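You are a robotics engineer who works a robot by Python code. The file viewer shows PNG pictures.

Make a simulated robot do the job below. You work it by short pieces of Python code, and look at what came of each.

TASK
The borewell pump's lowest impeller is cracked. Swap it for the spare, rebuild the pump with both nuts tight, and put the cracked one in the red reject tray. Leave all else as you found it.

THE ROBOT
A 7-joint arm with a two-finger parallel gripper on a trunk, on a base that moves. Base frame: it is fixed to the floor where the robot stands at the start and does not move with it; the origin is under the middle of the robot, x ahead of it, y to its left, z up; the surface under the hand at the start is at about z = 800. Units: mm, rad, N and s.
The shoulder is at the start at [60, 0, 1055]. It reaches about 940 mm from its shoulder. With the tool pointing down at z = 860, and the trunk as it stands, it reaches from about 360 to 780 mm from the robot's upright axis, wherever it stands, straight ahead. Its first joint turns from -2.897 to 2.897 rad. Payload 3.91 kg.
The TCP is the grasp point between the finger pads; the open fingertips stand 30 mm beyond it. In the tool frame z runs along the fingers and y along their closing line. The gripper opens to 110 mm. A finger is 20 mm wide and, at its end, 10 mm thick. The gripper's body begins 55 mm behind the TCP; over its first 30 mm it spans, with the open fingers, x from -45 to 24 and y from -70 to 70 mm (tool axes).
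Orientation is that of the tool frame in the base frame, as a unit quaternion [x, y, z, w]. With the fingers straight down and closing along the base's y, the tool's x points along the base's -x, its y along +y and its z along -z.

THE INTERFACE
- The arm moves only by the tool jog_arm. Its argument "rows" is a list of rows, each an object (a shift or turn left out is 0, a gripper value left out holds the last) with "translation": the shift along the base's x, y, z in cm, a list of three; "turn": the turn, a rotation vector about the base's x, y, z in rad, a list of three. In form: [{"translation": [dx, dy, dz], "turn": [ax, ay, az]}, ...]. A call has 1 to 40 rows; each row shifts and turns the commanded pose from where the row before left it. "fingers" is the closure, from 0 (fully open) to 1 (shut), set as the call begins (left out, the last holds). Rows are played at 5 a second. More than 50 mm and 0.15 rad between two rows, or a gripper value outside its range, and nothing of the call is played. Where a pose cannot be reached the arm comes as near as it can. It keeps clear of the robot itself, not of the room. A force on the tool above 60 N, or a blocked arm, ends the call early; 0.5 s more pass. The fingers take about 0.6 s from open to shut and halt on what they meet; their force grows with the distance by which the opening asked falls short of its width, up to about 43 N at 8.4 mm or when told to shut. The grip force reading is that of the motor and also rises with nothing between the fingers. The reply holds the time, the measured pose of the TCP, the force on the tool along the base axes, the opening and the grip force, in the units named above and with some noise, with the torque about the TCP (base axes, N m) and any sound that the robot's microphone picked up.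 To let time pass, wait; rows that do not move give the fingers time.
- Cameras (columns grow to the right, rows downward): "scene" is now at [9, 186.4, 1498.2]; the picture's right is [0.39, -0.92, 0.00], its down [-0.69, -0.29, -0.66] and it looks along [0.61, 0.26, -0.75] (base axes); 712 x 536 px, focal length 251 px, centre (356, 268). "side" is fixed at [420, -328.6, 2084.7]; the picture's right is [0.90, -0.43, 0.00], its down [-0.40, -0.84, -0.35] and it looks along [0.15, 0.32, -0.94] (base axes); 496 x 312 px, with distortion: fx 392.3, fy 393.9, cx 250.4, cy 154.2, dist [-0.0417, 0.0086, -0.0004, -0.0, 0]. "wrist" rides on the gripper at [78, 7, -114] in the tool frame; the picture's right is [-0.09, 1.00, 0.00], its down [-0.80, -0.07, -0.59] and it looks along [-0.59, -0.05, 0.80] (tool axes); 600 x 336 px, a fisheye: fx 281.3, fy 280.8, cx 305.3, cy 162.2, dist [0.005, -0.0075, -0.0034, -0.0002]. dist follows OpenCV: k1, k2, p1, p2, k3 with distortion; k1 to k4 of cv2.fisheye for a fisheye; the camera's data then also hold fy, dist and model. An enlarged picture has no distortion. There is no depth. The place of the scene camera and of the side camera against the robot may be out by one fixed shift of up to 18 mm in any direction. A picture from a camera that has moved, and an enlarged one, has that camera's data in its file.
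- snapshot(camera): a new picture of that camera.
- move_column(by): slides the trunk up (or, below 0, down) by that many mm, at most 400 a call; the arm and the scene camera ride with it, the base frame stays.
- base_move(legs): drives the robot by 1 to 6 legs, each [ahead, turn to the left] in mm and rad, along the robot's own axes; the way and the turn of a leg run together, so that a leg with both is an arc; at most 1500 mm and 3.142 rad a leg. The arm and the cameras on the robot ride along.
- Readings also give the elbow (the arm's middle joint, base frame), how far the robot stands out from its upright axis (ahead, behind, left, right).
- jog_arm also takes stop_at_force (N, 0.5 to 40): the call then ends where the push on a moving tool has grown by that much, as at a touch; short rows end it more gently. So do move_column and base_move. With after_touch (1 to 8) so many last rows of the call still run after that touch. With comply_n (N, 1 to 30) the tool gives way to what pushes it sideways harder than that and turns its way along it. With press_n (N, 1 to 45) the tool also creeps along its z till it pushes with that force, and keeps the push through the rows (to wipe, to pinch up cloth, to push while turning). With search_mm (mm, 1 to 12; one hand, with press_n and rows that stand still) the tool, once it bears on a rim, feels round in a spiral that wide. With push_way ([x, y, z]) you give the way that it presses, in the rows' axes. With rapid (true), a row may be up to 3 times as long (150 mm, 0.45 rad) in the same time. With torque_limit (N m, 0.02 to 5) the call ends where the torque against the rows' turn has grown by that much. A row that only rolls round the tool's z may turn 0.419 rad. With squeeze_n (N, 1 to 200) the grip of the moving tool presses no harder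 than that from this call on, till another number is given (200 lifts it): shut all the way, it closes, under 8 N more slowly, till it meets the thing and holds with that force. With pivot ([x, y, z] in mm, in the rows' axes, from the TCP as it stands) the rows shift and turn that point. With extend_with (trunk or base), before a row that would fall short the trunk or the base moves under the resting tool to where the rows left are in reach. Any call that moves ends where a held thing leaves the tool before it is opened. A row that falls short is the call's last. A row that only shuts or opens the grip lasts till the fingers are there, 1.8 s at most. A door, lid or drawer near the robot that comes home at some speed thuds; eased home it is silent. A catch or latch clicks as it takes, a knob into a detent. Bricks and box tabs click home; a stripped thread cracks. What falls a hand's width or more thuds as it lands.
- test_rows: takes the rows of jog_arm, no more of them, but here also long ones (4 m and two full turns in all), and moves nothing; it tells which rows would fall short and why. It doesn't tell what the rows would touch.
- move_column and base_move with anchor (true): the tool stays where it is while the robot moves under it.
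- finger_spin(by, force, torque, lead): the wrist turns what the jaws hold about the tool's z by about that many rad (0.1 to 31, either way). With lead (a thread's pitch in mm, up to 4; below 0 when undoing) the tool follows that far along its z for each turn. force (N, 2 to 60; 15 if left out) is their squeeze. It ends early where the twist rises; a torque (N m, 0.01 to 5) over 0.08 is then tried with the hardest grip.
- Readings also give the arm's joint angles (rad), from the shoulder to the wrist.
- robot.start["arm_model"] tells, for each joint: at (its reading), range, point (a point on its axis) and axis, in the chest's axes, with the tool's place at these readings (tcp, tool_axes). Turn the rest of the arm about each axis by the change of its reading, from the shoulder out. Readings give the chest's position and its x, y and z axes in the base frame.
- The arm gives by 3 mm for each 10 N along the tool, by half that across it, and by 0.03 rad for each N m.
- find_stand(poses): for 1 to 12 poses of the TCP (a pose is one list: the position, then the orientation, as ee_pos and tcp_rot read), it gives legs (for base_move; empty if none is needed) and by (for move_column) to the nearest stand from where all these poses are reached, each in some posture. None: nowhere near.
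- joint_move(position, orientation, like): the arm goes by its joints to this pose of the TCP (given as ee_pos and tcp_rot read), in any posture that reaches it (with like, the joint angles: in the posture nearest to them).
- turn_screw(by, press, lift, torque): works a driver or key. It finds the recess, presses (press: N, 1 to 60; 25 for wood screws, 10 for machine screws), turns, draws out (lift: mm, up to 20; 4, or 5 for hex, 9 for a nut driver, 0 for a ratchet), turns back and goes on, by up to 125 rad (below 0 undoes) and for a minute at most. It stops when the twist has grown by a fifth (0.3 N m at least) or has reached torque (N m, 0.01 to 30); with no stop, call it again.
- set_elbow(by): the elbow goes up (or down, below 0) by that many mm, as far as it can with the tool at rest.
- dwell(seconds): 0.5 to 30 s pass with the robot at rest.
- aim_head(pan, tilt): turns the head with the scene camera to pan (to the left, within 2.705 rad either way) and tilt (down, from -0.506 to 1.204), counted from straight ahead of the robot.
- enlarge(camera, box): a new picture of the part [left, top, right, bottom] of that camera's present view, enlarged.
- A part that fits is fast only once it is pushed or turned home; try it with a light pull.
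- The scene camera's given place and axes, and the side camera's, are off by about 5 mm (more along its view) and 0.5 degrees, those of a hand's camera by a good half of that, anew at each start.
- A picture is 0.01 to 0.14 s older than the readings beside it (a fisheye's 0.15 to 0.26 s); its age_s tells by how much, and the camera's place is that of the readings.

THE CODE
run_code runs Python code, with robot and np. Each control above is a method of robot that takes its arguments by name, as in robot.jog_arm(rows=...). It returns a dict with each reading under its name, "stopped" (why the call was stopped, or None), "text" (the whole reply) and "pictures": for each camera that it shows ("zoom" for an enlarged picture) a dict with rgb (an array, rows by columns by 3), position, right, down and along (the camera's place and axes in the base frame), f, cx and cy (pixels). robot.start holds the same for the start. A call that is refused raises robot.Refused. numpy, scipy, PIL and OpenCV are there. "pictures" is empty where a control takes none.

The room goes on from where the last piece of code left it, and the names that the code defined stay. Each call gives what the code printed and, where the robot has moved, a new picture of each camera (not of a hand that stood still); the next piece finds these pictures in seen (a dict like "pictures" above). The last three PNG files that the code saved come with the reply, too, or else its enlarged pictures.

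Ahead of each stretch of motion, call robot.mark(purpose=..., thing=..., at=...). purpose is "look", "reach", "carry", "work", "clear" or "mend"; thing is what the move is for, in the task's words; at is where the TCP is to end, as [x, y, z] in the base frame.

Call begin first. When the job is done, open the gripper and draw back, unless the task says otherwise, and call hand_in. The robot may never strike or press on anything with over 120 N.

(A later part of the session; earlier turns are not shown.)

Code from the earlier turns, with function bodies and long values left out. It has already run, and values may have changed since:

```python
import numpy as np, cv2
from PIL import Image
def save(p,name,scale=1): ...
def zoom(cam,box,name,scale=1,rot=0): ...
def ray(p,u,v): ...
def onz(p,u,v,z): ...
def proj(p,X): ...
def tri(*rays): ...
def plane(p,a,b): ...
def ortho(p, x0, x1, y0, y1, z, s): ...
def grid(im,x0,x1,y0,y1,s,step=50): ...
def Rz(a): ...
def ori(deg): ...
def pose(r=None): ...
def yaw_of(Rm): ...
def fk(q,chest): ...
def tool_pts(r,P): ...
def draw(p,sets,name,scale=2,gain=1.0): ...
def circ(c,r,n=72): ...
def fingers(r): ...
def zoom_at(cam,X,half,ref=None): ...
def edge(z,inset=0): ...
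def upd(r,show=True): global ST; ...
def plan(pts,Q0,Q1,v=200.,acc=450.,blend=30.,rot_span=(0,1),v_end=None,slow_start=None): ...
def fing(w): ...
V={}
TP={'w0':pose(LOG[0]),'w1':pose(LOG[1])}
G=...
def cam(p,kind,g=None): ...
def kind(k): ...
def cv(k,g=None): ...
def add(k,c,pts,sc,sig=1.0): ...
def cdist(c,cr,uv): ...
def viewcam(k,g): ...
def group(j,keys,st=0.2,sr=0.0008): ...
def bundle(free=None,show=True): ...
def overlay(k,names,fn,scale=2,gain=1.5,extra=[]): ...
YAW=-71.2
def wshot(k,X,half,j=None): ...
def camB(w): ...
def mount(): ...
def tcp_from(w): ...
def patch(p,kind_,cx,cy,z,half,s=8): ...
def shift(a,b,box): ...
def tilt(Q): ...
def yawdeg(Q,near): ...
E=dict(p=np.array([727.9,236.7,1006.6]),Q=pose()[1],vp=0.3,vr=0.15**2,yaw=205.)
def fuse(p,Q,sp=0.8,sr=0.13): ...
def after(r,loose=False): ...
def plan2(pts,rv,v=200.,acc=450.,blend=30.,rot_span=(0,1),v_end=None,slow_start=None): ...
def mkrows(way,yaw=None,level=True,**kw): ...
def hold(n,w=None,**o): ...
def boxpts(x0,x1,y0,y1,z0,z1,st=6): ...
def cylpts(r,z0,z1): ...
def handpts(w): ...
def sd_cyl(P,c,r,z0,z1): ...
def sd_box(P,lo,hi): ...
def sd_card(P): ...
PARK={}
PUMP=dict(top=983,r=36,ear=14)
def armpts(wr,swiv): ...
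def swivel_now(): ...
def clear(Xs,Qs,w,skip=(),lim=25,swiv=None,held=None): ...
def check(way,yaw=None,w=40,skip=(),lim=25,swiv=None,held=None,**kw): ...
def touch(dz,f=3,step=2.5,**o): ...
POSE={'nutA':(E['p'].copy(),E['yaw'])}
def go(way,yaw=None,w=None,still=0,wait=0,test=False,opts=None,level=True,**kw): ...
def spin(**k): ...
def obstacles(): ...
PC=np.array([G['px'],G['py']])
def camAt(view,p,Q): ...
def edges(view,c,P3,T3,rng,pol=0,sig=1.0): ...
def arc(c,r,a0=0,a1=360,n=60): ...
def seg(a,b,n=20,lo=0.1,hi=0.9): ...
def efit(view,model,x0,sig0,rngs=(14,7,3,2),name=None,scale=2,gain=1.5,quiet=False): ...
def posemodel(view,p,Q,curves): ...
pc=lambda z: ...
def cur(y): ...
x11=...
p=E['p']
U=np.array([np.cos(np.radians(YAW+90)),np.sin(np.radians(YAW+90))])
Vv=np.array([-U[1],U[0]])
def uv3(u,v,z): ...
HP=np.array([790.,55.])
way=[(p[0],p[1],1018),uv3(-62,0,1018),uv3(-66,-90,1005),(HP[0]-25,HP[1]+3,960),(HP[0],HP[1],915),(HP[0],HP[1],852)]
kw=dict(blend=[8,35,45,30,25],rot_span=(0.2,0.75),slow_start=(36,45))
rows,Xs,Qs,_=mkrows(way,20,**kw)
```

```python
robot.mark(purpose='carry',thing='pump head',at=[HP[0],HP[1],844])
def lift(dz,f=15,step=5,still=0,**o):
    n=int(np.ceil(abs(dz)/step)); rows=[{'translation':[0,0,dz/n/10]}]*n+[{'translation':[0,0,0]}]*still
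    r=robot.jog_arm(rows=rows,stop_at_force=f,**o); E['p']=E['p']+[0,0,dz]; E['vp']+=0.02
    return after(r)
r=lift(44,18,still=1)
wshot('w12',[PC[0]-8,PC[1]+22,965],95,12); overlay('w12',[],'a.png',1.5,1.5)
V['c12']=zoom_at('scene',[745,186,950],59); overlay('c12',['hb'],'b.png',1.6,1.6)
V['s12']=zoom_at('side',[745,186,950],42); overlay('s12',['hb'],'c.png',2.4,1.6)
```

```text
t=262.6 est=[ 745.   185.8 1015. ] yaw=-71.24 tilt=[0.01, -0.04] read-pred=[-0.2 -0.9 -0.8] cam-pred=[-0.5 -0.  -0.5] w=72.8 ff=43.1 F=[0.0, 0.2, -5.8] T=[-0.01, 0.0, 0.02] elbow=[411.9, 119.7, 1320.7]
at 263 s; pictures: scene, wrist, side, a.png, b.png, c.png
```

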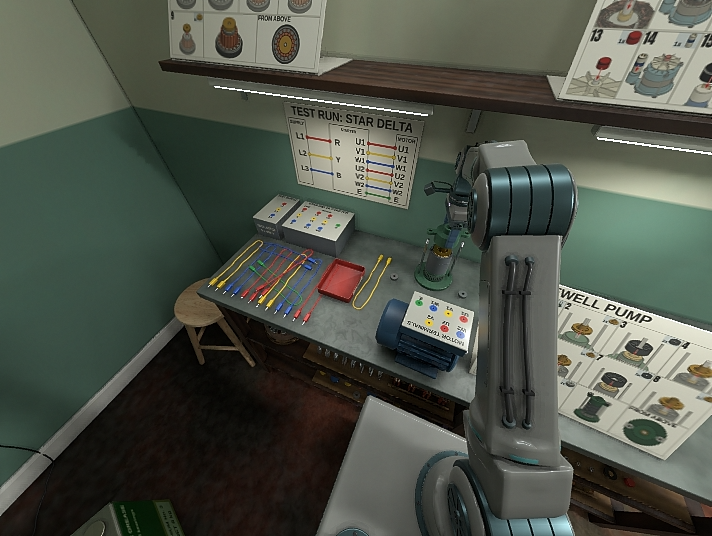

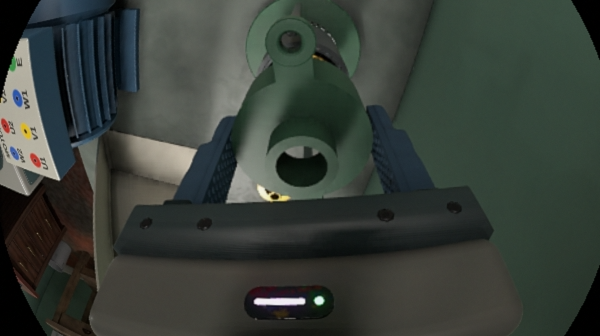

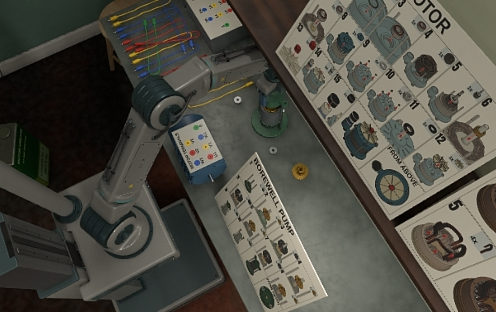

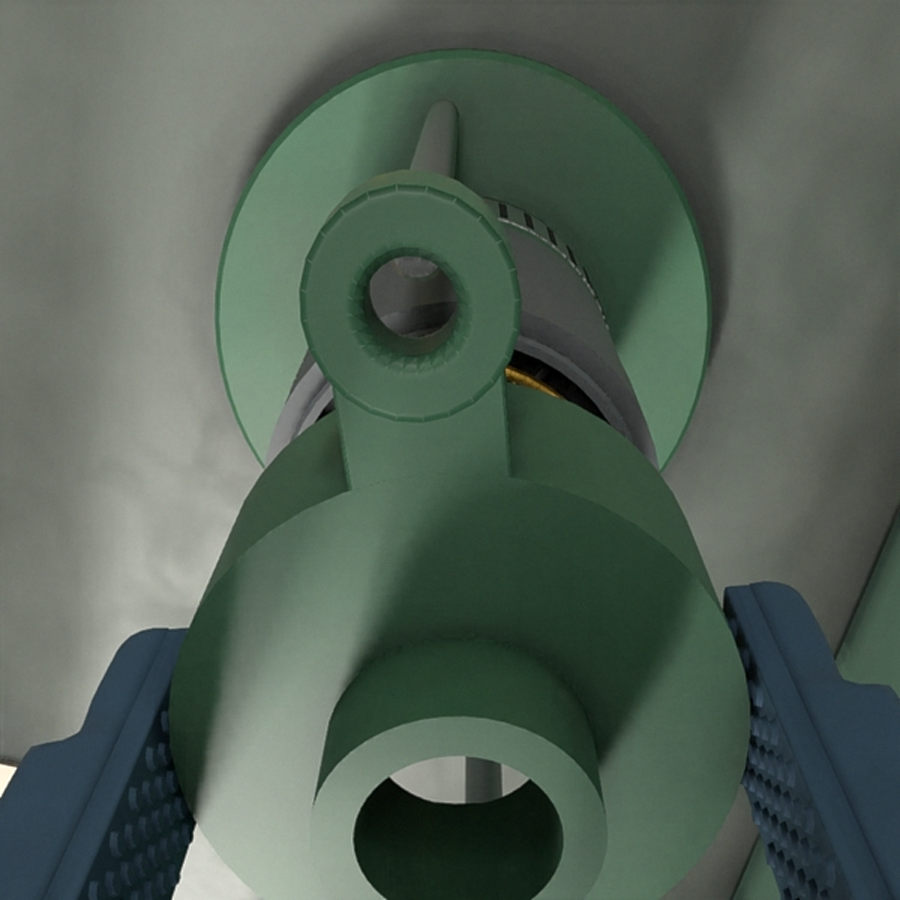

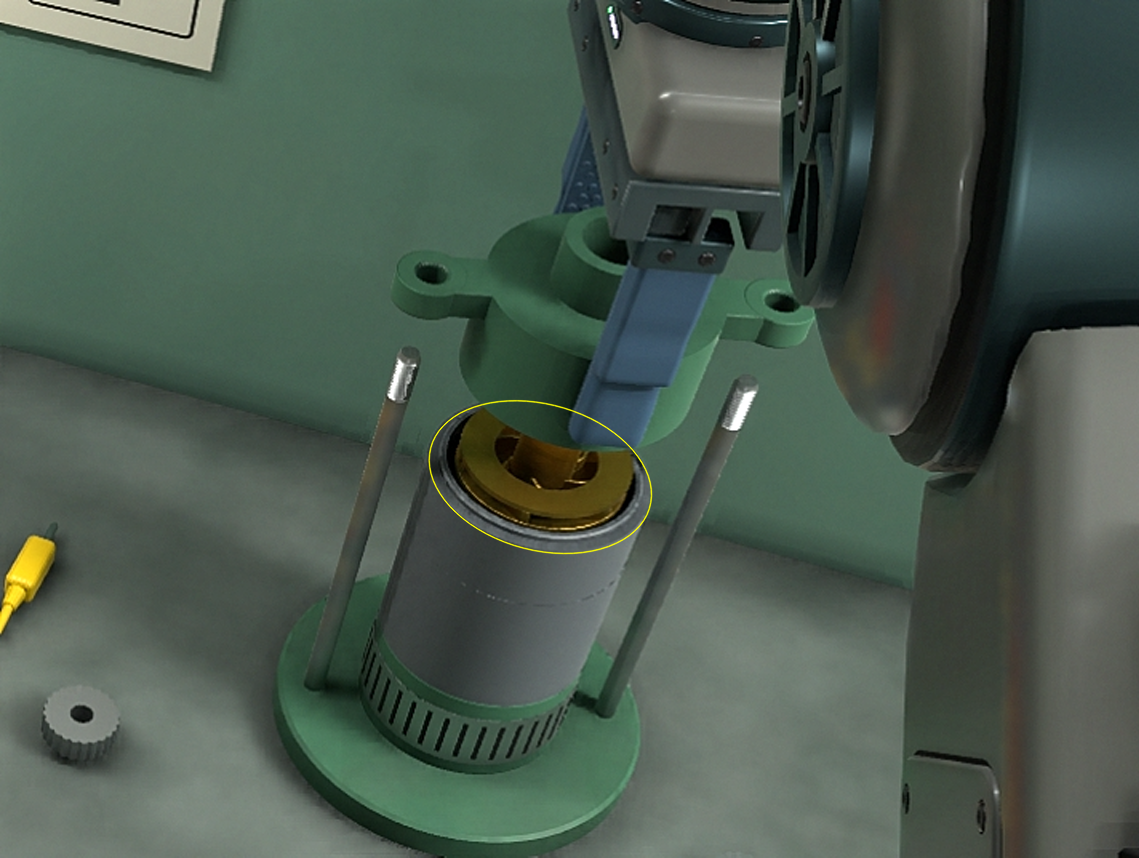

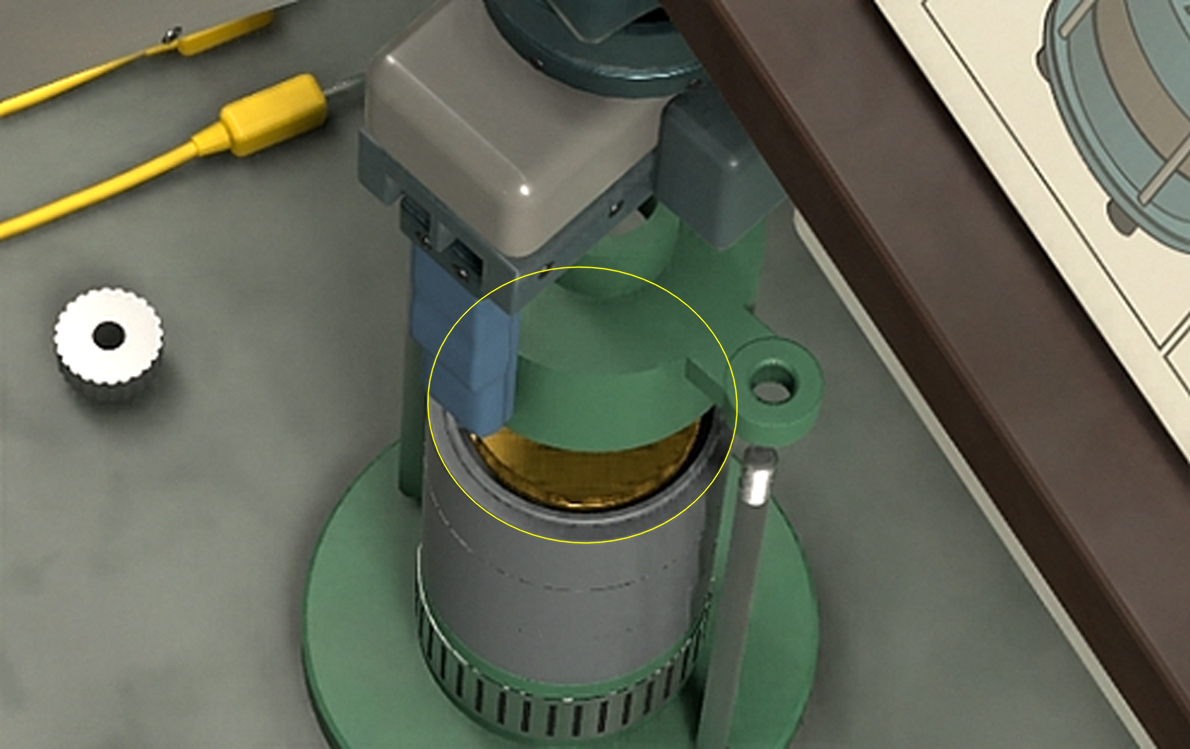

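```python
way=[uv3(-62,0,1016),uv3(-66,-90,1005),(HP[0]-25,HP[1]+3,960),(HP[0],HP[1],915),(HP[0],HP[1],851)]
kw=dict(blend=[35,45,30,25],rot_span=(0.08,0.7),v=170)
go(way,yaw=20,**kw)
r=touch(14,3)
wshot('w13',[HP[0]-15,HP[1]-5,830],95,13); overlay('w13',[],'a.png',1.5,1.5)
V['c13']=zoom_at('scene',[745,186,930],59); overlay('c13',['hb'],'b.png',1.6,1.6)
V['s13']=zoom_at('side',[745,150,900],50); overlay('s13',['hb'],'c.png',2.4,1.6)
```

```text
t=266.4 est=[789.8  54.9 850.7] yaw=19.91 tilt=[-0.06, -0.04] read-pred=[-1.  -0.4 -0.3] cam-pred=[-0.6 -0.6 -2. ] w=72.8 ff=43.0 F=[-0.2, 1.1, -6.0] T=[0.02, -0.04, -0.03] elbow=[492.8, 30.3, 1247.3]
t=267.8 est=[789.2  55.  846. ] yaw=20.00 tilt=[-0.1, 0.06] read-pred=[-0.7  0.1  9.4] cam-pred=[-0.4  0.2  9.2] w=72.8 ff=43.3 F=[-0.5, -0.4, -4.5] T=[0.0, -0.1, 0.0] elbow=[492.6, 27.2, 1242.7]
     stopped in row 5: the force on the tool changed by as much as was asked; the commanded pose now lies on the row's line, as far along as the tool got
at 268 s; pictures: scene, wrist, side, a.png, b.png, c.png
```

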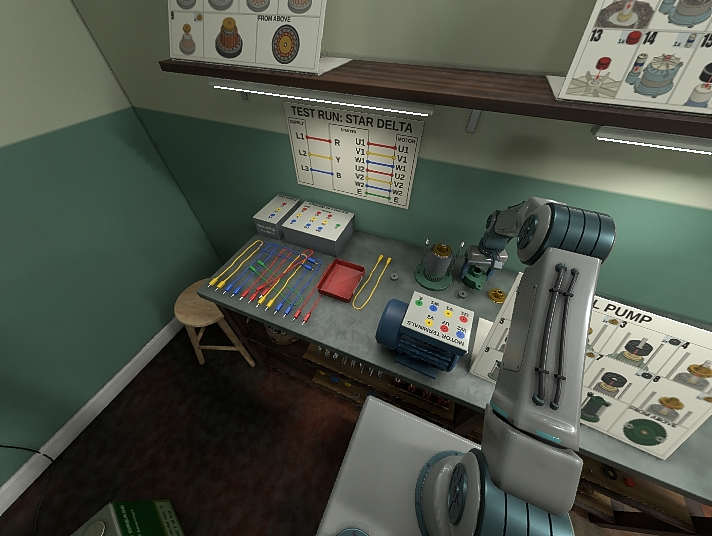

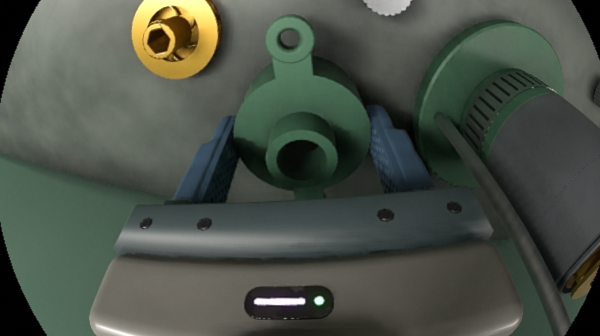

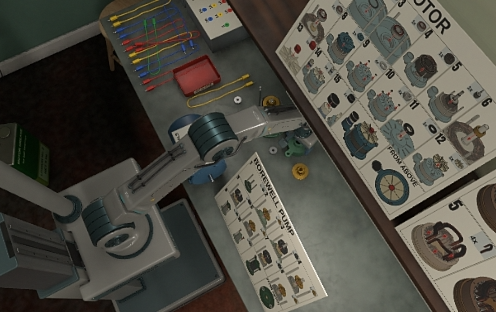

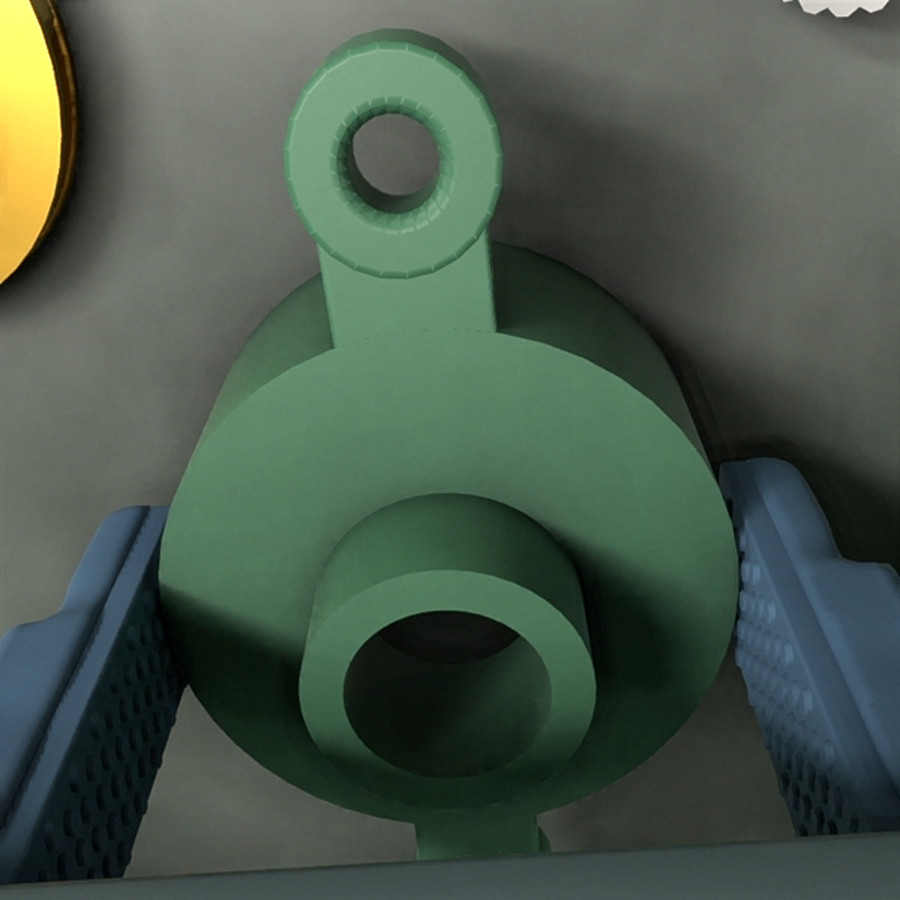

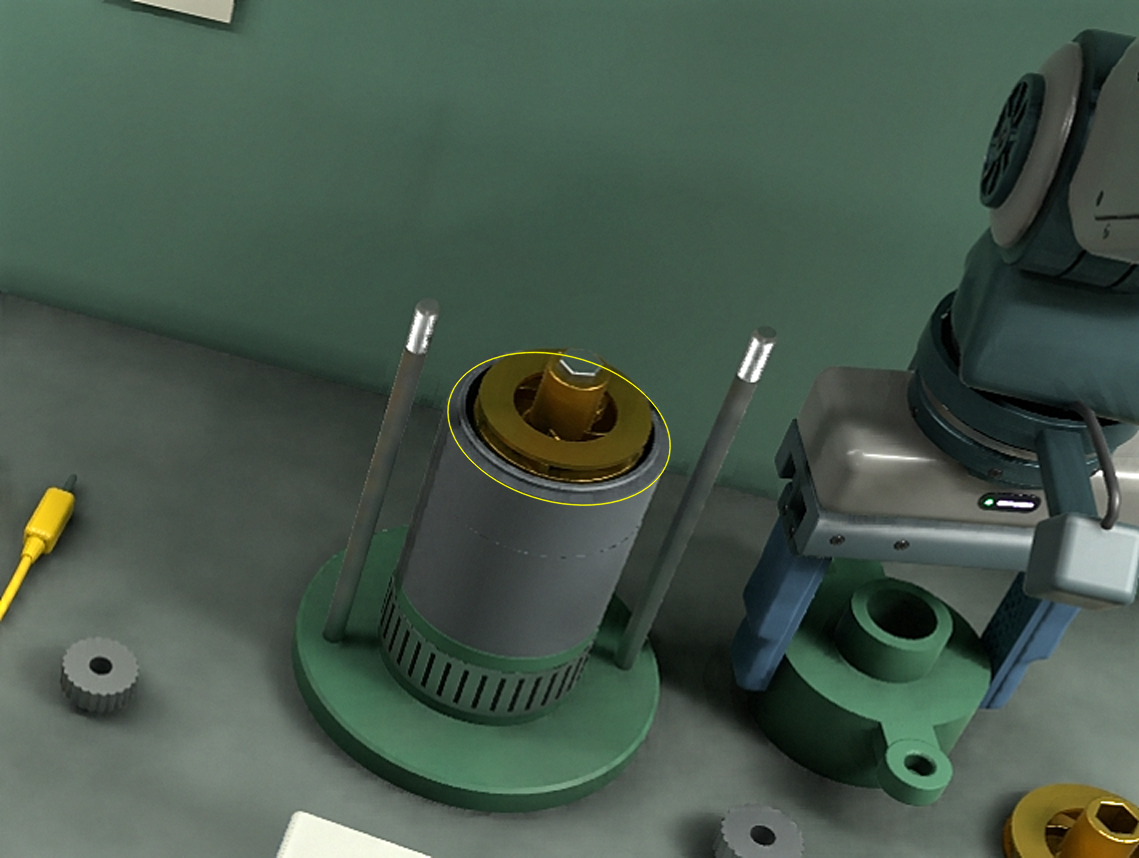

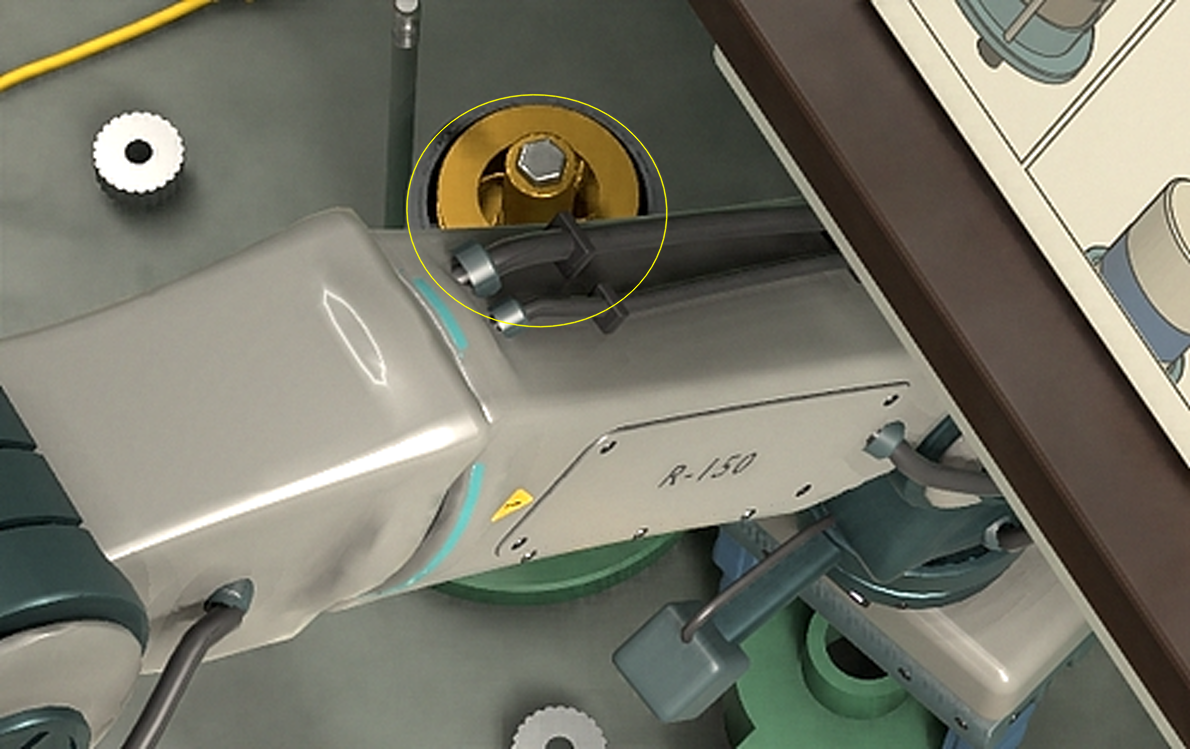

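```python
V['w13s']=robot.enlarge(camera='wrist',box=[125,0,228,86])['pictures']['zoom']; TP['w13s']=(E['p'].copy(),E['Q'])
def hexsegs(c,af,ang,which=range(6),n=8):
    Rr=af/np.sqrt(3); vs=[np.array(c,float)+Rr*np.array([np.cos(np.radians(ang+60*i)),np.sin(np.radians(ang+60*i)),0]) for i in range(7)]
    return [seg(vs[i],vs[i+1],n,0.15,0.85) for i in which]
def hexpoly(c,af,ang):
    Rr=af/np.sqrt(3); return np.array([np.array(c,float)+Rr*np.array([np.cos(np.radians(ang+60*i)),np.sin(np.radians(ang+60*i)),0]) for i in range(7)])
cw=camAt(V['w13s'],*TP['w13s'])
draw(cw,[(circ((G['sx'],G['sy'],G['zsd']),G['rsd']),(0,255,255)),(circ((G['sx'],G['sy'],826),10),(0,255,255))],'a.png',2,1.1)
```

```text
at 268 s; pictures: a.png
```

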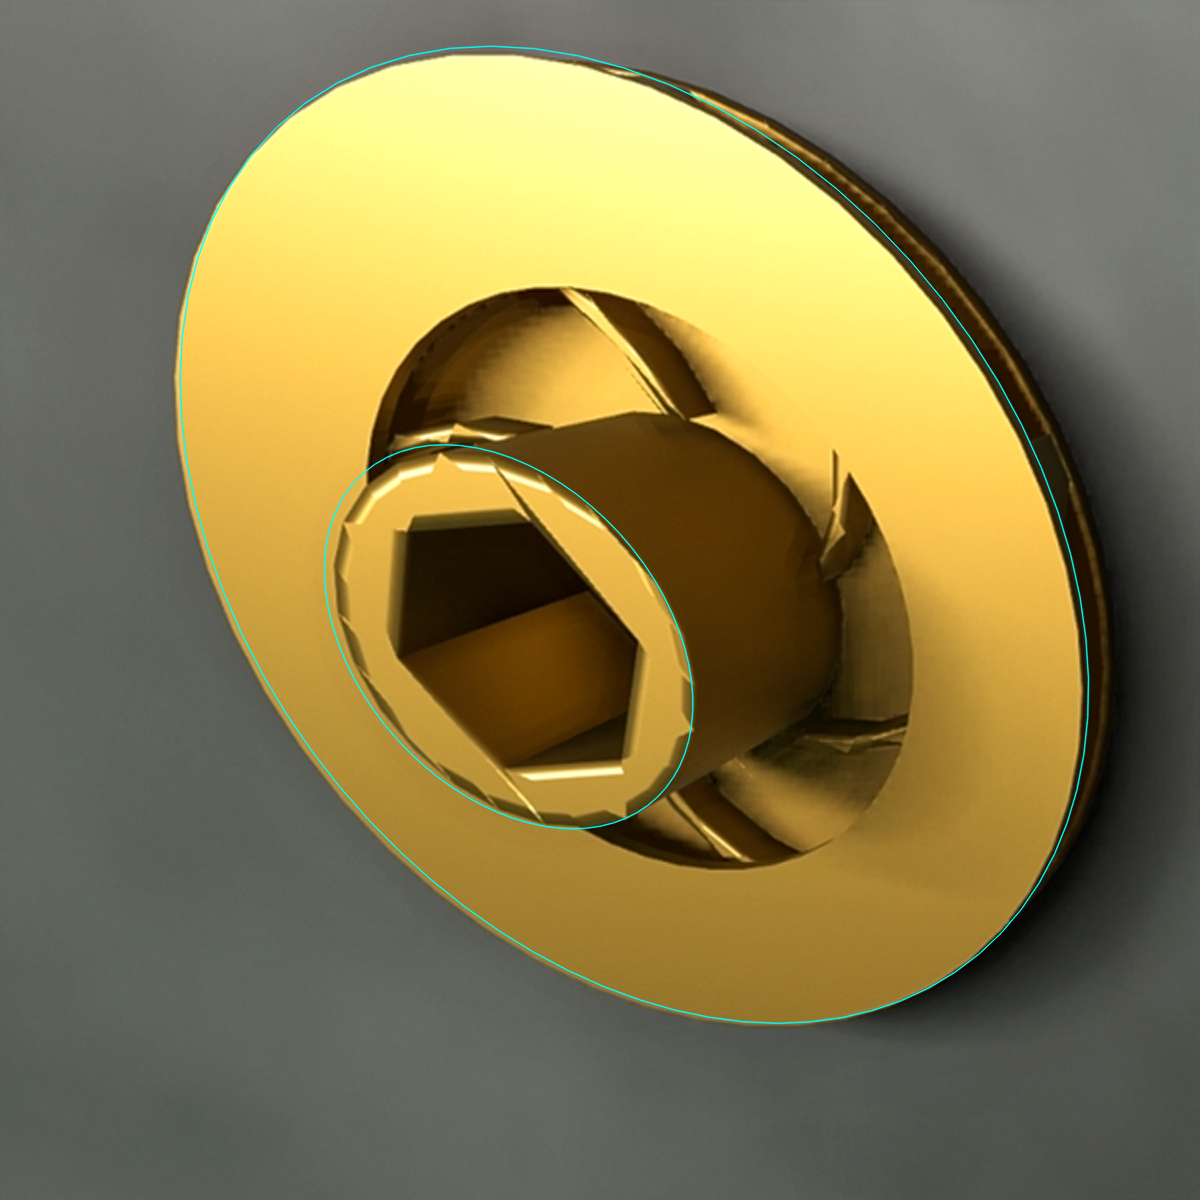

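```python
def hexfit(c,pts,sc,z):
    P=np.array([onz(c,(u+0.5)/sc,(v+0.5)/sc,z)[:2] for u,v in pts]); m=P.mean(0); d=P-m
    a=np.degrees(np.angle(np.mean(np.exp(6j*np.arctan2(d[:,1],d[:,0]))))/6)
    return m,round(a,2),round(np.linalg.norm(d,axis=1).mean()*np.sqrt(3),2)
print('spare',hexfit(cw,[(409,531),(532,521),(637,645),(621,760),(503,768),(399,657)],2,825.5))
print('spare side',hexfit(cv('s0s'),[(469,273),(483,254),(507,256),(517,279),(503,301),(477,298)],2,825.5))
print('shaft w7',hexfit(viewcam('w7',G),[(522,48),(606,92),(612,200),(540,254),(458,210),(447,106)],2,953))
print('shaft w3',hexfit(viewcam('w3b',G),[(581,219),(657,252),(673,346),(611,404),(533,371),(514,283)],2,953))
print('rod line',(YAW+180)%60)
draw(cv('c13'),[(circ(pc(z),r),(0,255,255)) for z,r in ((954,10),(936,28))],'a.png',2,1.5)
draw(cv('s13'),[(circ(pc(z),r),(0,255,255)) for z,r in ((954,10),(936,28))],'b.png',3,1.5)
```

```text
spare (array([754.6, -30. ]), np.float64(-11.72), np.float64(12.41))
spare side (array([754.8, -29.6]), np.float64(26.49), np.float64(12.61))
shaft w7 (array([744.1, 185.5]), np.float64(-12.02), np.float64(12.19))
shaft w3 (array([744.8, 186.5]), np.float64(-11.31), np.float64(12.23))
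rod line 48.8
at 268 s; pictures: a.png, b.png
```

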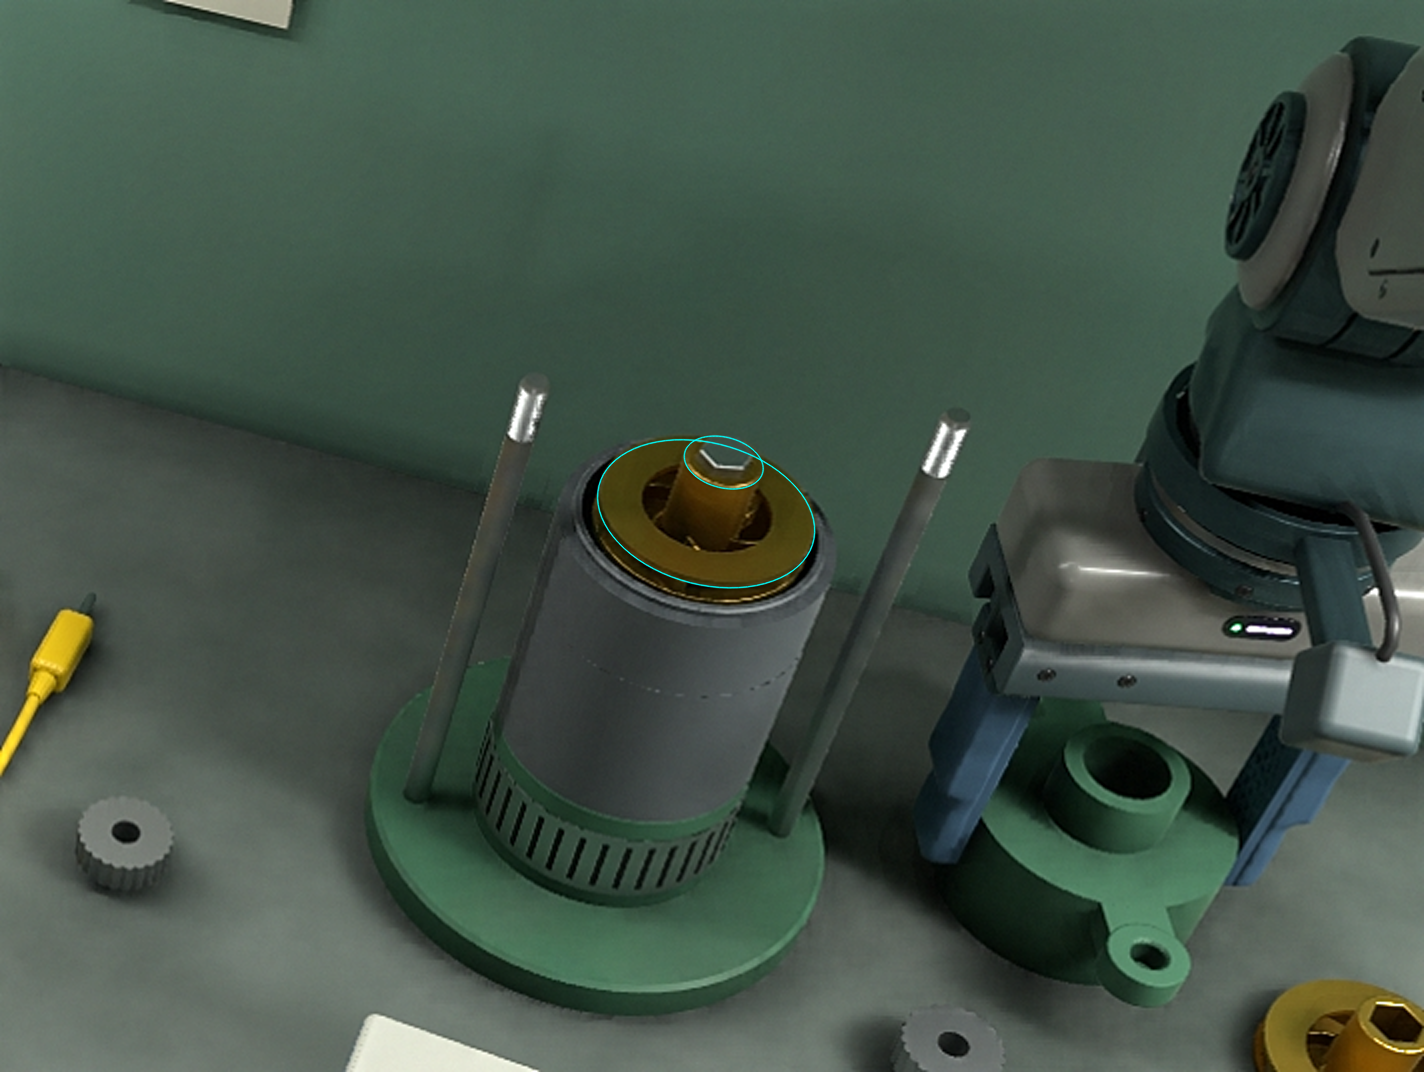

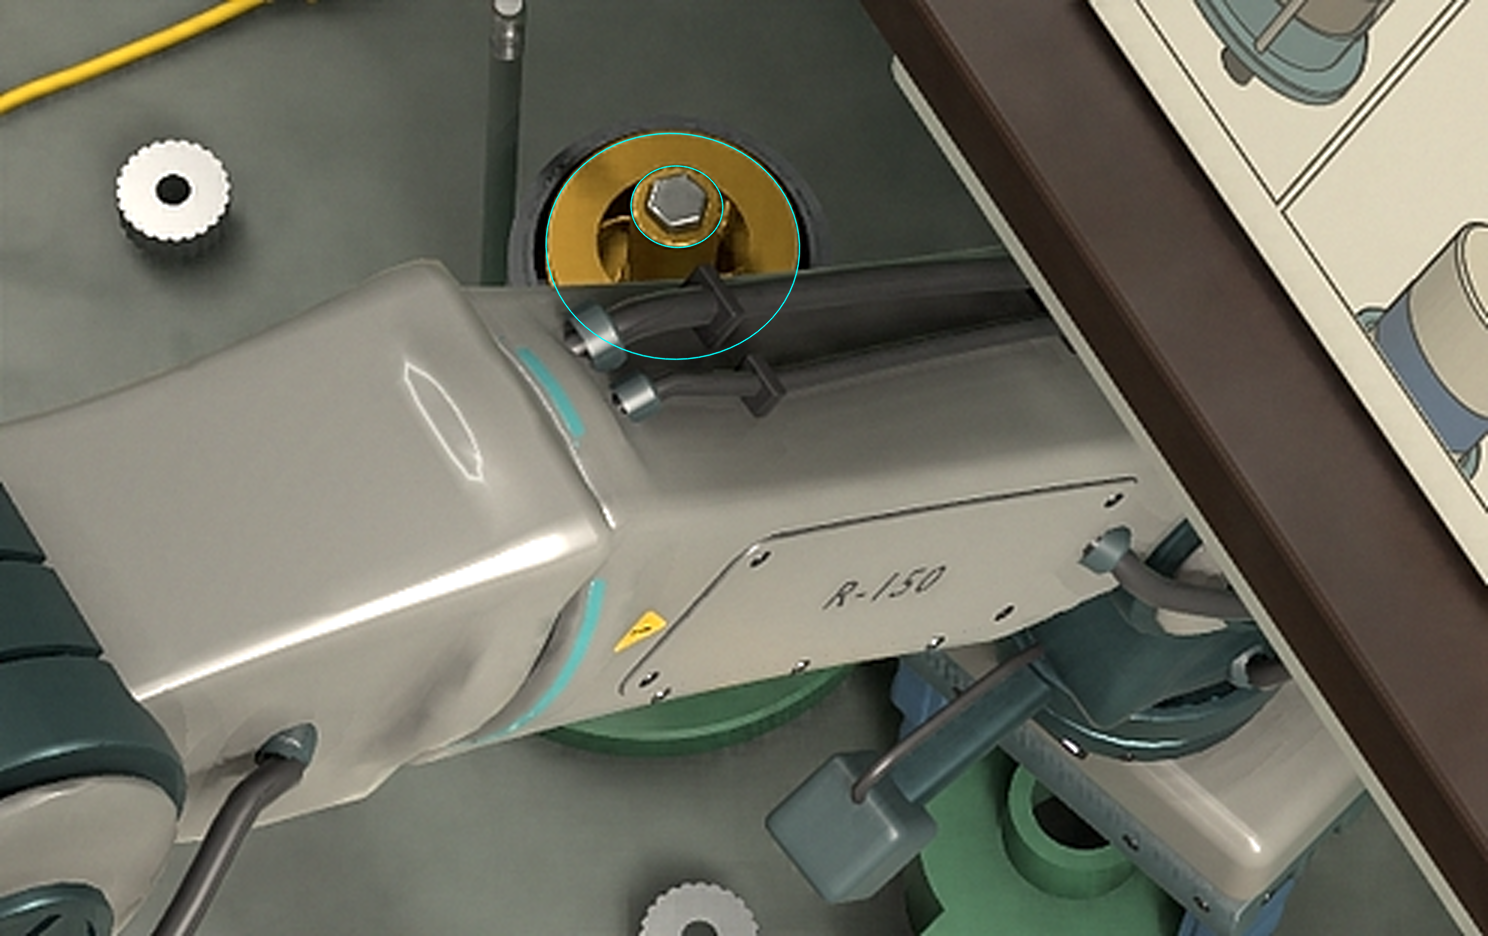

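```python
POSE['head']=(E['p'].copy(),E['Q'],E['yaw'])
hp=E['p'][:2].copy(); PARK['head']=(tuple(hp),36,55)
for s_,n_ in ((1,'ear1'),(-1,'ear2')): PARK[n_]=(tuple(hp+s_*52.5*np.array([np.cos(np.radians(20)),np.sin(np.radians(20))])),12,37)
PUMP.update(top=931,r=36,ear=4)
_obs2=obstacles
def obstacles():
    o=_obs2(); o['shaft']=lambda P:sd_cyl(P,PC,7,800,956); o['lampR']=lambda P:sd_box(P,(675,-600,1315),(760,25,1350))
    o['rodA']=lambda P:sd_cyl(P,(G['ax'],G['ay']),4,800,977.5); o['rodB']=lambda P:sd_cyl(P,(G['bx'],G['by']),4,800,977.5); return o
p=E['p']
way=[(p[0],p[1],950),(p[0]-22,p[1]+18,1022),(PC[0],PC[1],1022),(PC[0],PC[1],969)]
kw=dict(blend=[30,35,25],rot_span=(0.25,0.86),slow_start=(25,90),v_end=(25,70))
check(way,YAW,82,lim=30,**kw)
im=ortho(cv('s0s'),G['sx']-15,G['sx']+15,G['sy']-15,G['sy']+15,825.5,20); im2=ortho(cw,G['sx']-15,G['sx']+15,G['sy']-15,G['sy']+15,825.5,20)
im3=ortho(cv('s13'),PC[0]-15,PC[0]+15,PC[1]-15,PC[1]+15,955,20)
Image.fromarray(np.hstack([np.clip(im*1.6,0,255).astype(np.uint8),im2,np.clip(im3*1.6,0,255).astype(np.uint8)])).save('a.png')
```

```text
swivel -1 finger-head 5 at [790, 55, 846]; finger-stack 9 at [745, 186, 969]; arm-lampR 13 at [769, 77, 1012]; finger-rodB 14 at [769, 77, 1012]; arm-shelf 21 at [762, 103, 1022]; finger-plate 22 at [790, 55, 846]; body-rodB 24 at [790, 55, 846]; finger-spare 25 at [790, 55, 846]
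at 268 s; pictures: a.png
```

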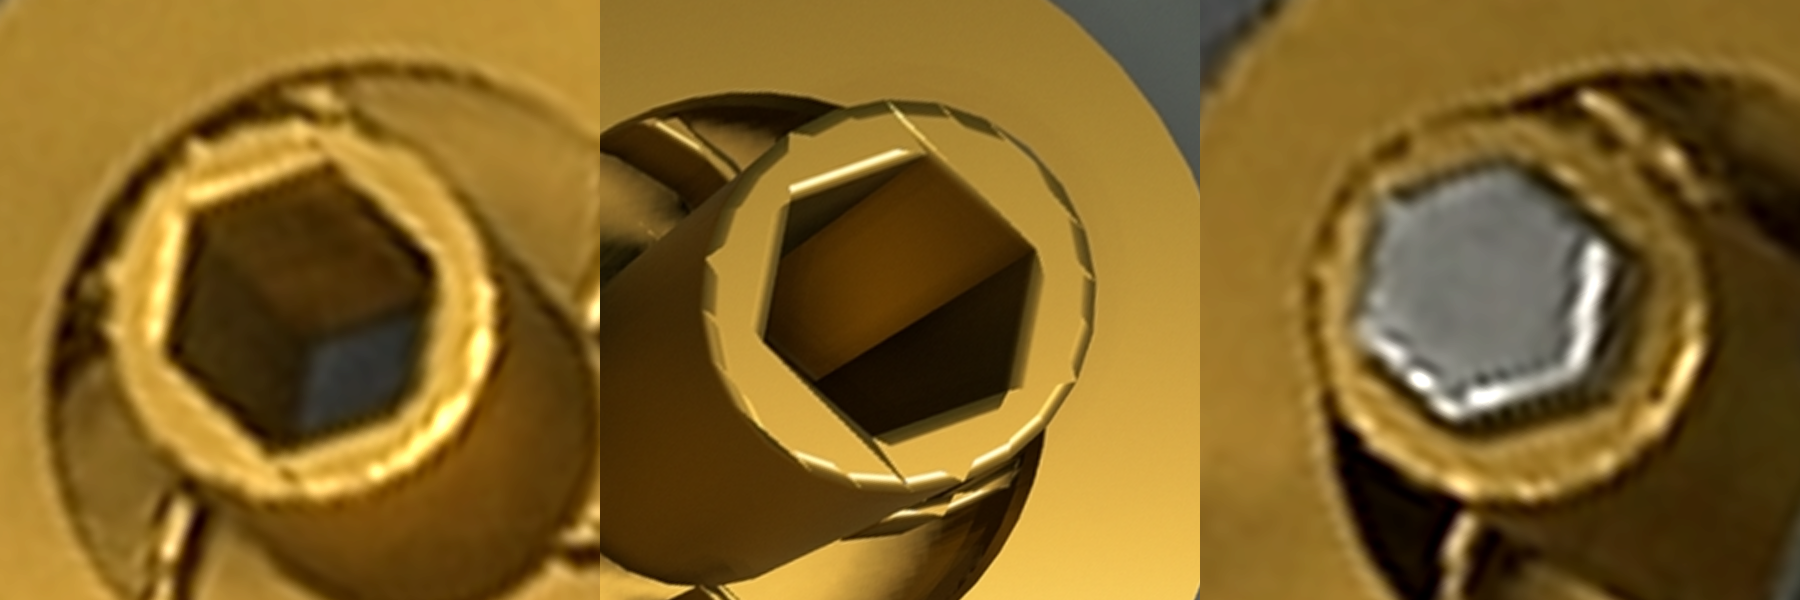

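```python
way=[(p[0],p[1],950),(p[0]-26,p[1]+18,1021),(PC[0],PC[1],1021),(PC[0],PC[1],969.5)]
robot.mark(purpose='reach',thing='top impeller',at=[PC[0],PC[1],969.5])
go(way,yaw=YAW,w=82,wait=3,still=1,**kw)
def pumpshot(k,z,half=95):
    wshot(k,[PC[0]-8,PC[1]+22,z],half); TP[k]=(E['p'].copy(),E['Q']); return V[k]
pumpshot('w14',950)
IMP=dict(rd=27.9,re=16.9,rh=10.,hd=7.8,hh=25.6)
def cur(y): return [arc(pc(y[0]),27.9),arc(pc(y[0]),16.9,20,200),arc(pc(y[1]),y[2],200,380),arc(pc(G['zpl']),G['rpl'],0,70),arc(pc(G['zpl']),G['rpl'],150,220),
    arc((G['ax'],G['ay'],977.4),2.9,n=30),arc(pc(G['zhb']),y[4],-30,90),arc(pc(G['zhb']),y[4],130,250)]+hexsegs(pc(y[3]),y[5],-11.4)
x=efit(V['w14'],posemodel(V['w14'],E['p'],E['Q'],cur),[0]*6+[936,954,10,956,36,11.3],[1.]*3+[0.15]*3+[1,1,0.3,1,0.3,0.5],name='a.png',gain=1.3)
print(E['p']+x[:3])
```

```text
t=272.4 est=[744.8 186.8 970.2] yaw=-71.14 tilt=[-0.04, -0.0] read-pred=[0.6 2.5 1.6] cam-pred=[-0.2  1.7  1.4] w=81.9 ff=0.1 F=[-0.1, -0.2, 0.0] T=[-0.02, 0.02, 0.03] elbow=[423.1, 127.5, 1304.7]
fit [-0.07, 0.23, 5.71, 0.27, 0.04, -0.06, 938.25, 955.74, 9.75, 958.2, 36.35, 11.29] sd [0.03, 0.05, 0.15, 0.03, 0.02, 0.05, 0.13, 0.2, 0.09, 0.14, 0.04, 0.08] inl 334 / 498
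[744.7 187.  975.9]
at 272 s; pictures: scene, wrist, side, a.png
```

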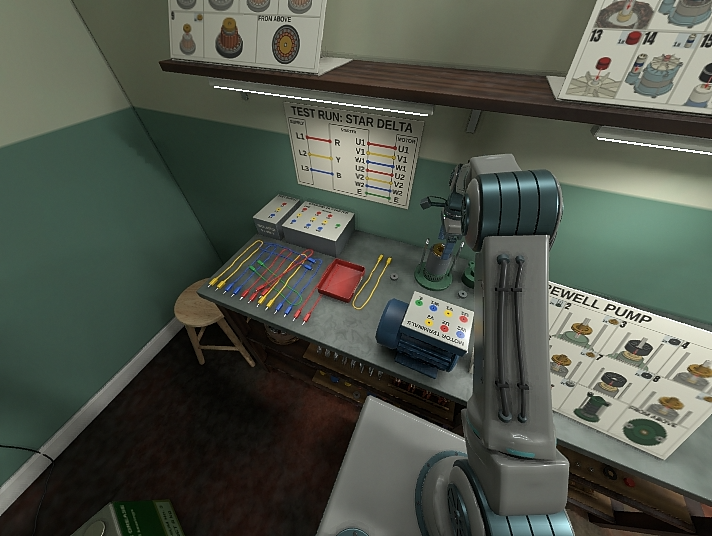

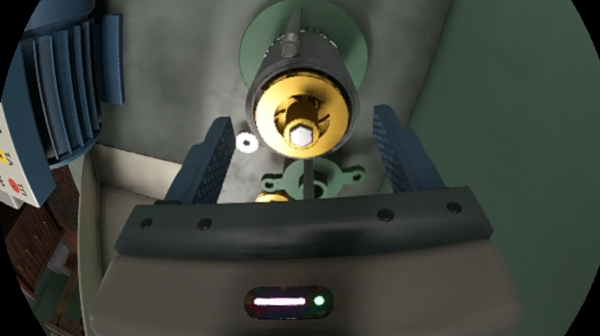

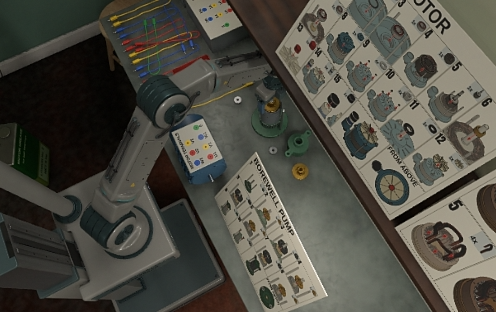

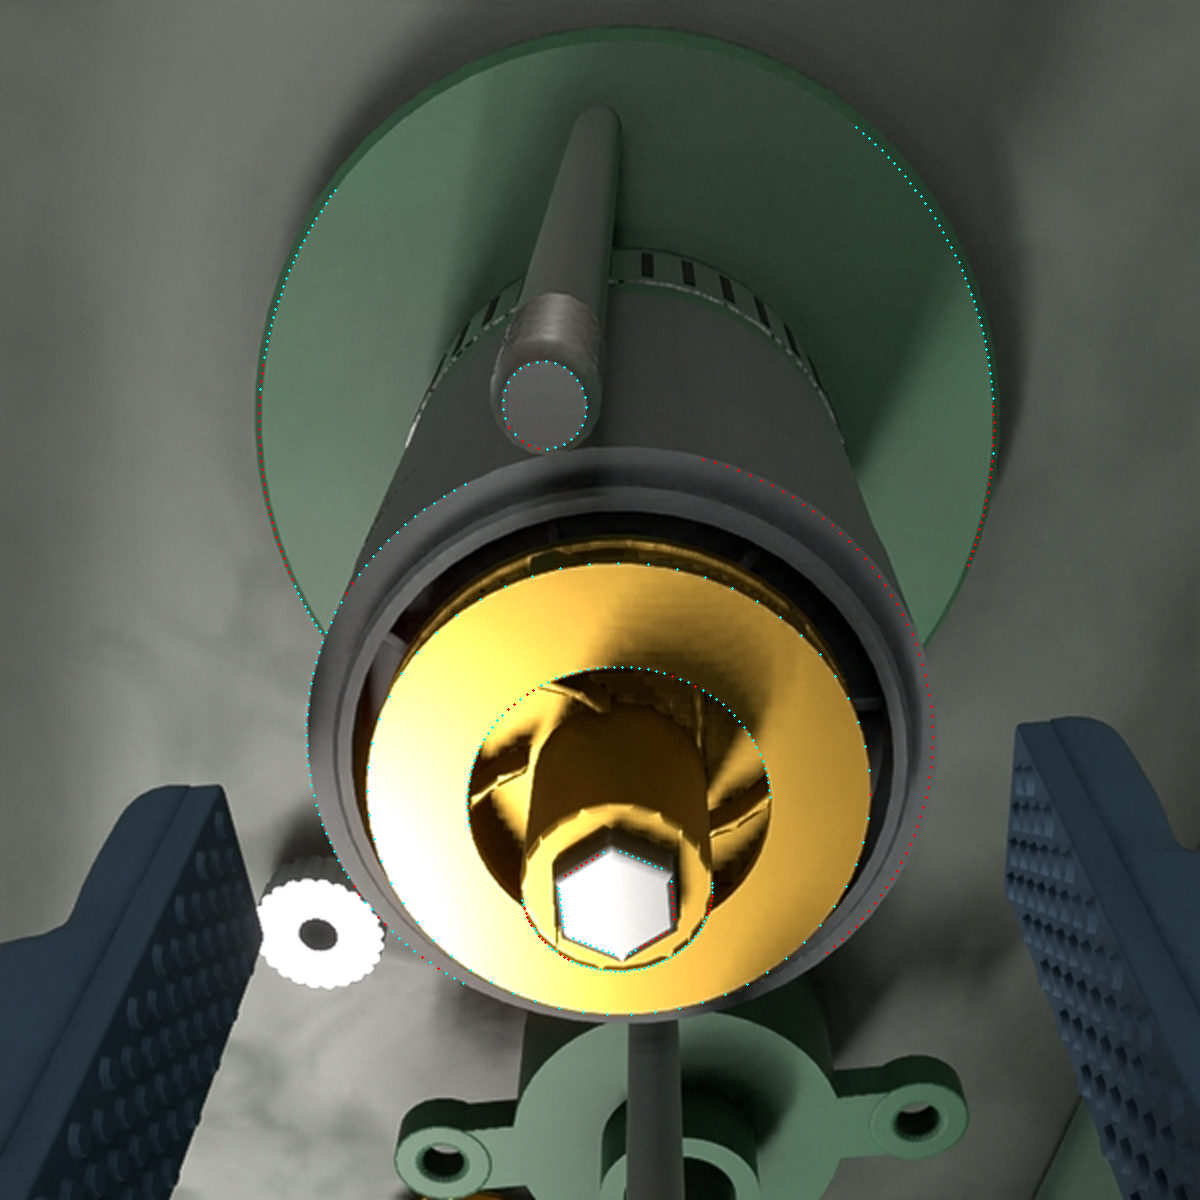

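```python
hold(2,w=0,squeeze_n=25)
pumpshot('w15',950)
def cur(y): return [arc(pc(y[0]),27.9,30,190),arc(pc(y[0]),16.9,60,160),arc(pc(y[1]),y[2],240,340,20),arc(pc(G['zpl']),G['rpl'],20,200),
    arc((G['ax'],G['ay'],977.4),2.9,n=30),arc(pc(G['zhb']),y[4],50,170)]+hexsegs(pc(y[3]),y[5],-11.4)
x=efit(V['w15'],posemodel(V['w15'],E['p'],E['Q'],cur),[0]*6+[936,954,10,956.5,36.1,11.3],[1.]*3+[0.15]*3+[1,1,0.3,1,0.1,0.5],name='a.png',gain=1.3,rngs=(8,5,3,2))
print(E['p']+x[:3])
```

```text
t=275.2 est=[744.8 187.1 970.4] yaw=-71.11 tilt=[-0.06, 0.0] read-pred=[0.3 1.2 0.8] cam-pred=[-0.4  0.4  0.6] w=19.0 ff=24.4 F=[-1.1, 1.0, 0.3] T=[0.06, 0.01, 0.0] elbow=[423.1, 127.5, 1304.7]
     mean force: [-0.31, 0.02, 0.11]
fit [-0.42, -0.15, 1.4, 0.22, 0.13, -0.22, 938.46, 954.82, 10.03, 957.79, 36.45, 11.35] sd [0.04, 0.09, 0.38, 0.04, 0.04, 0.06, 0.21, 0.43, 0.22, 0.27, 0.04, 0.08] inl 255 / 338
[744.3 186.9 971.8]
at 275 s; pictures: scene, wrist, side, a.png
```

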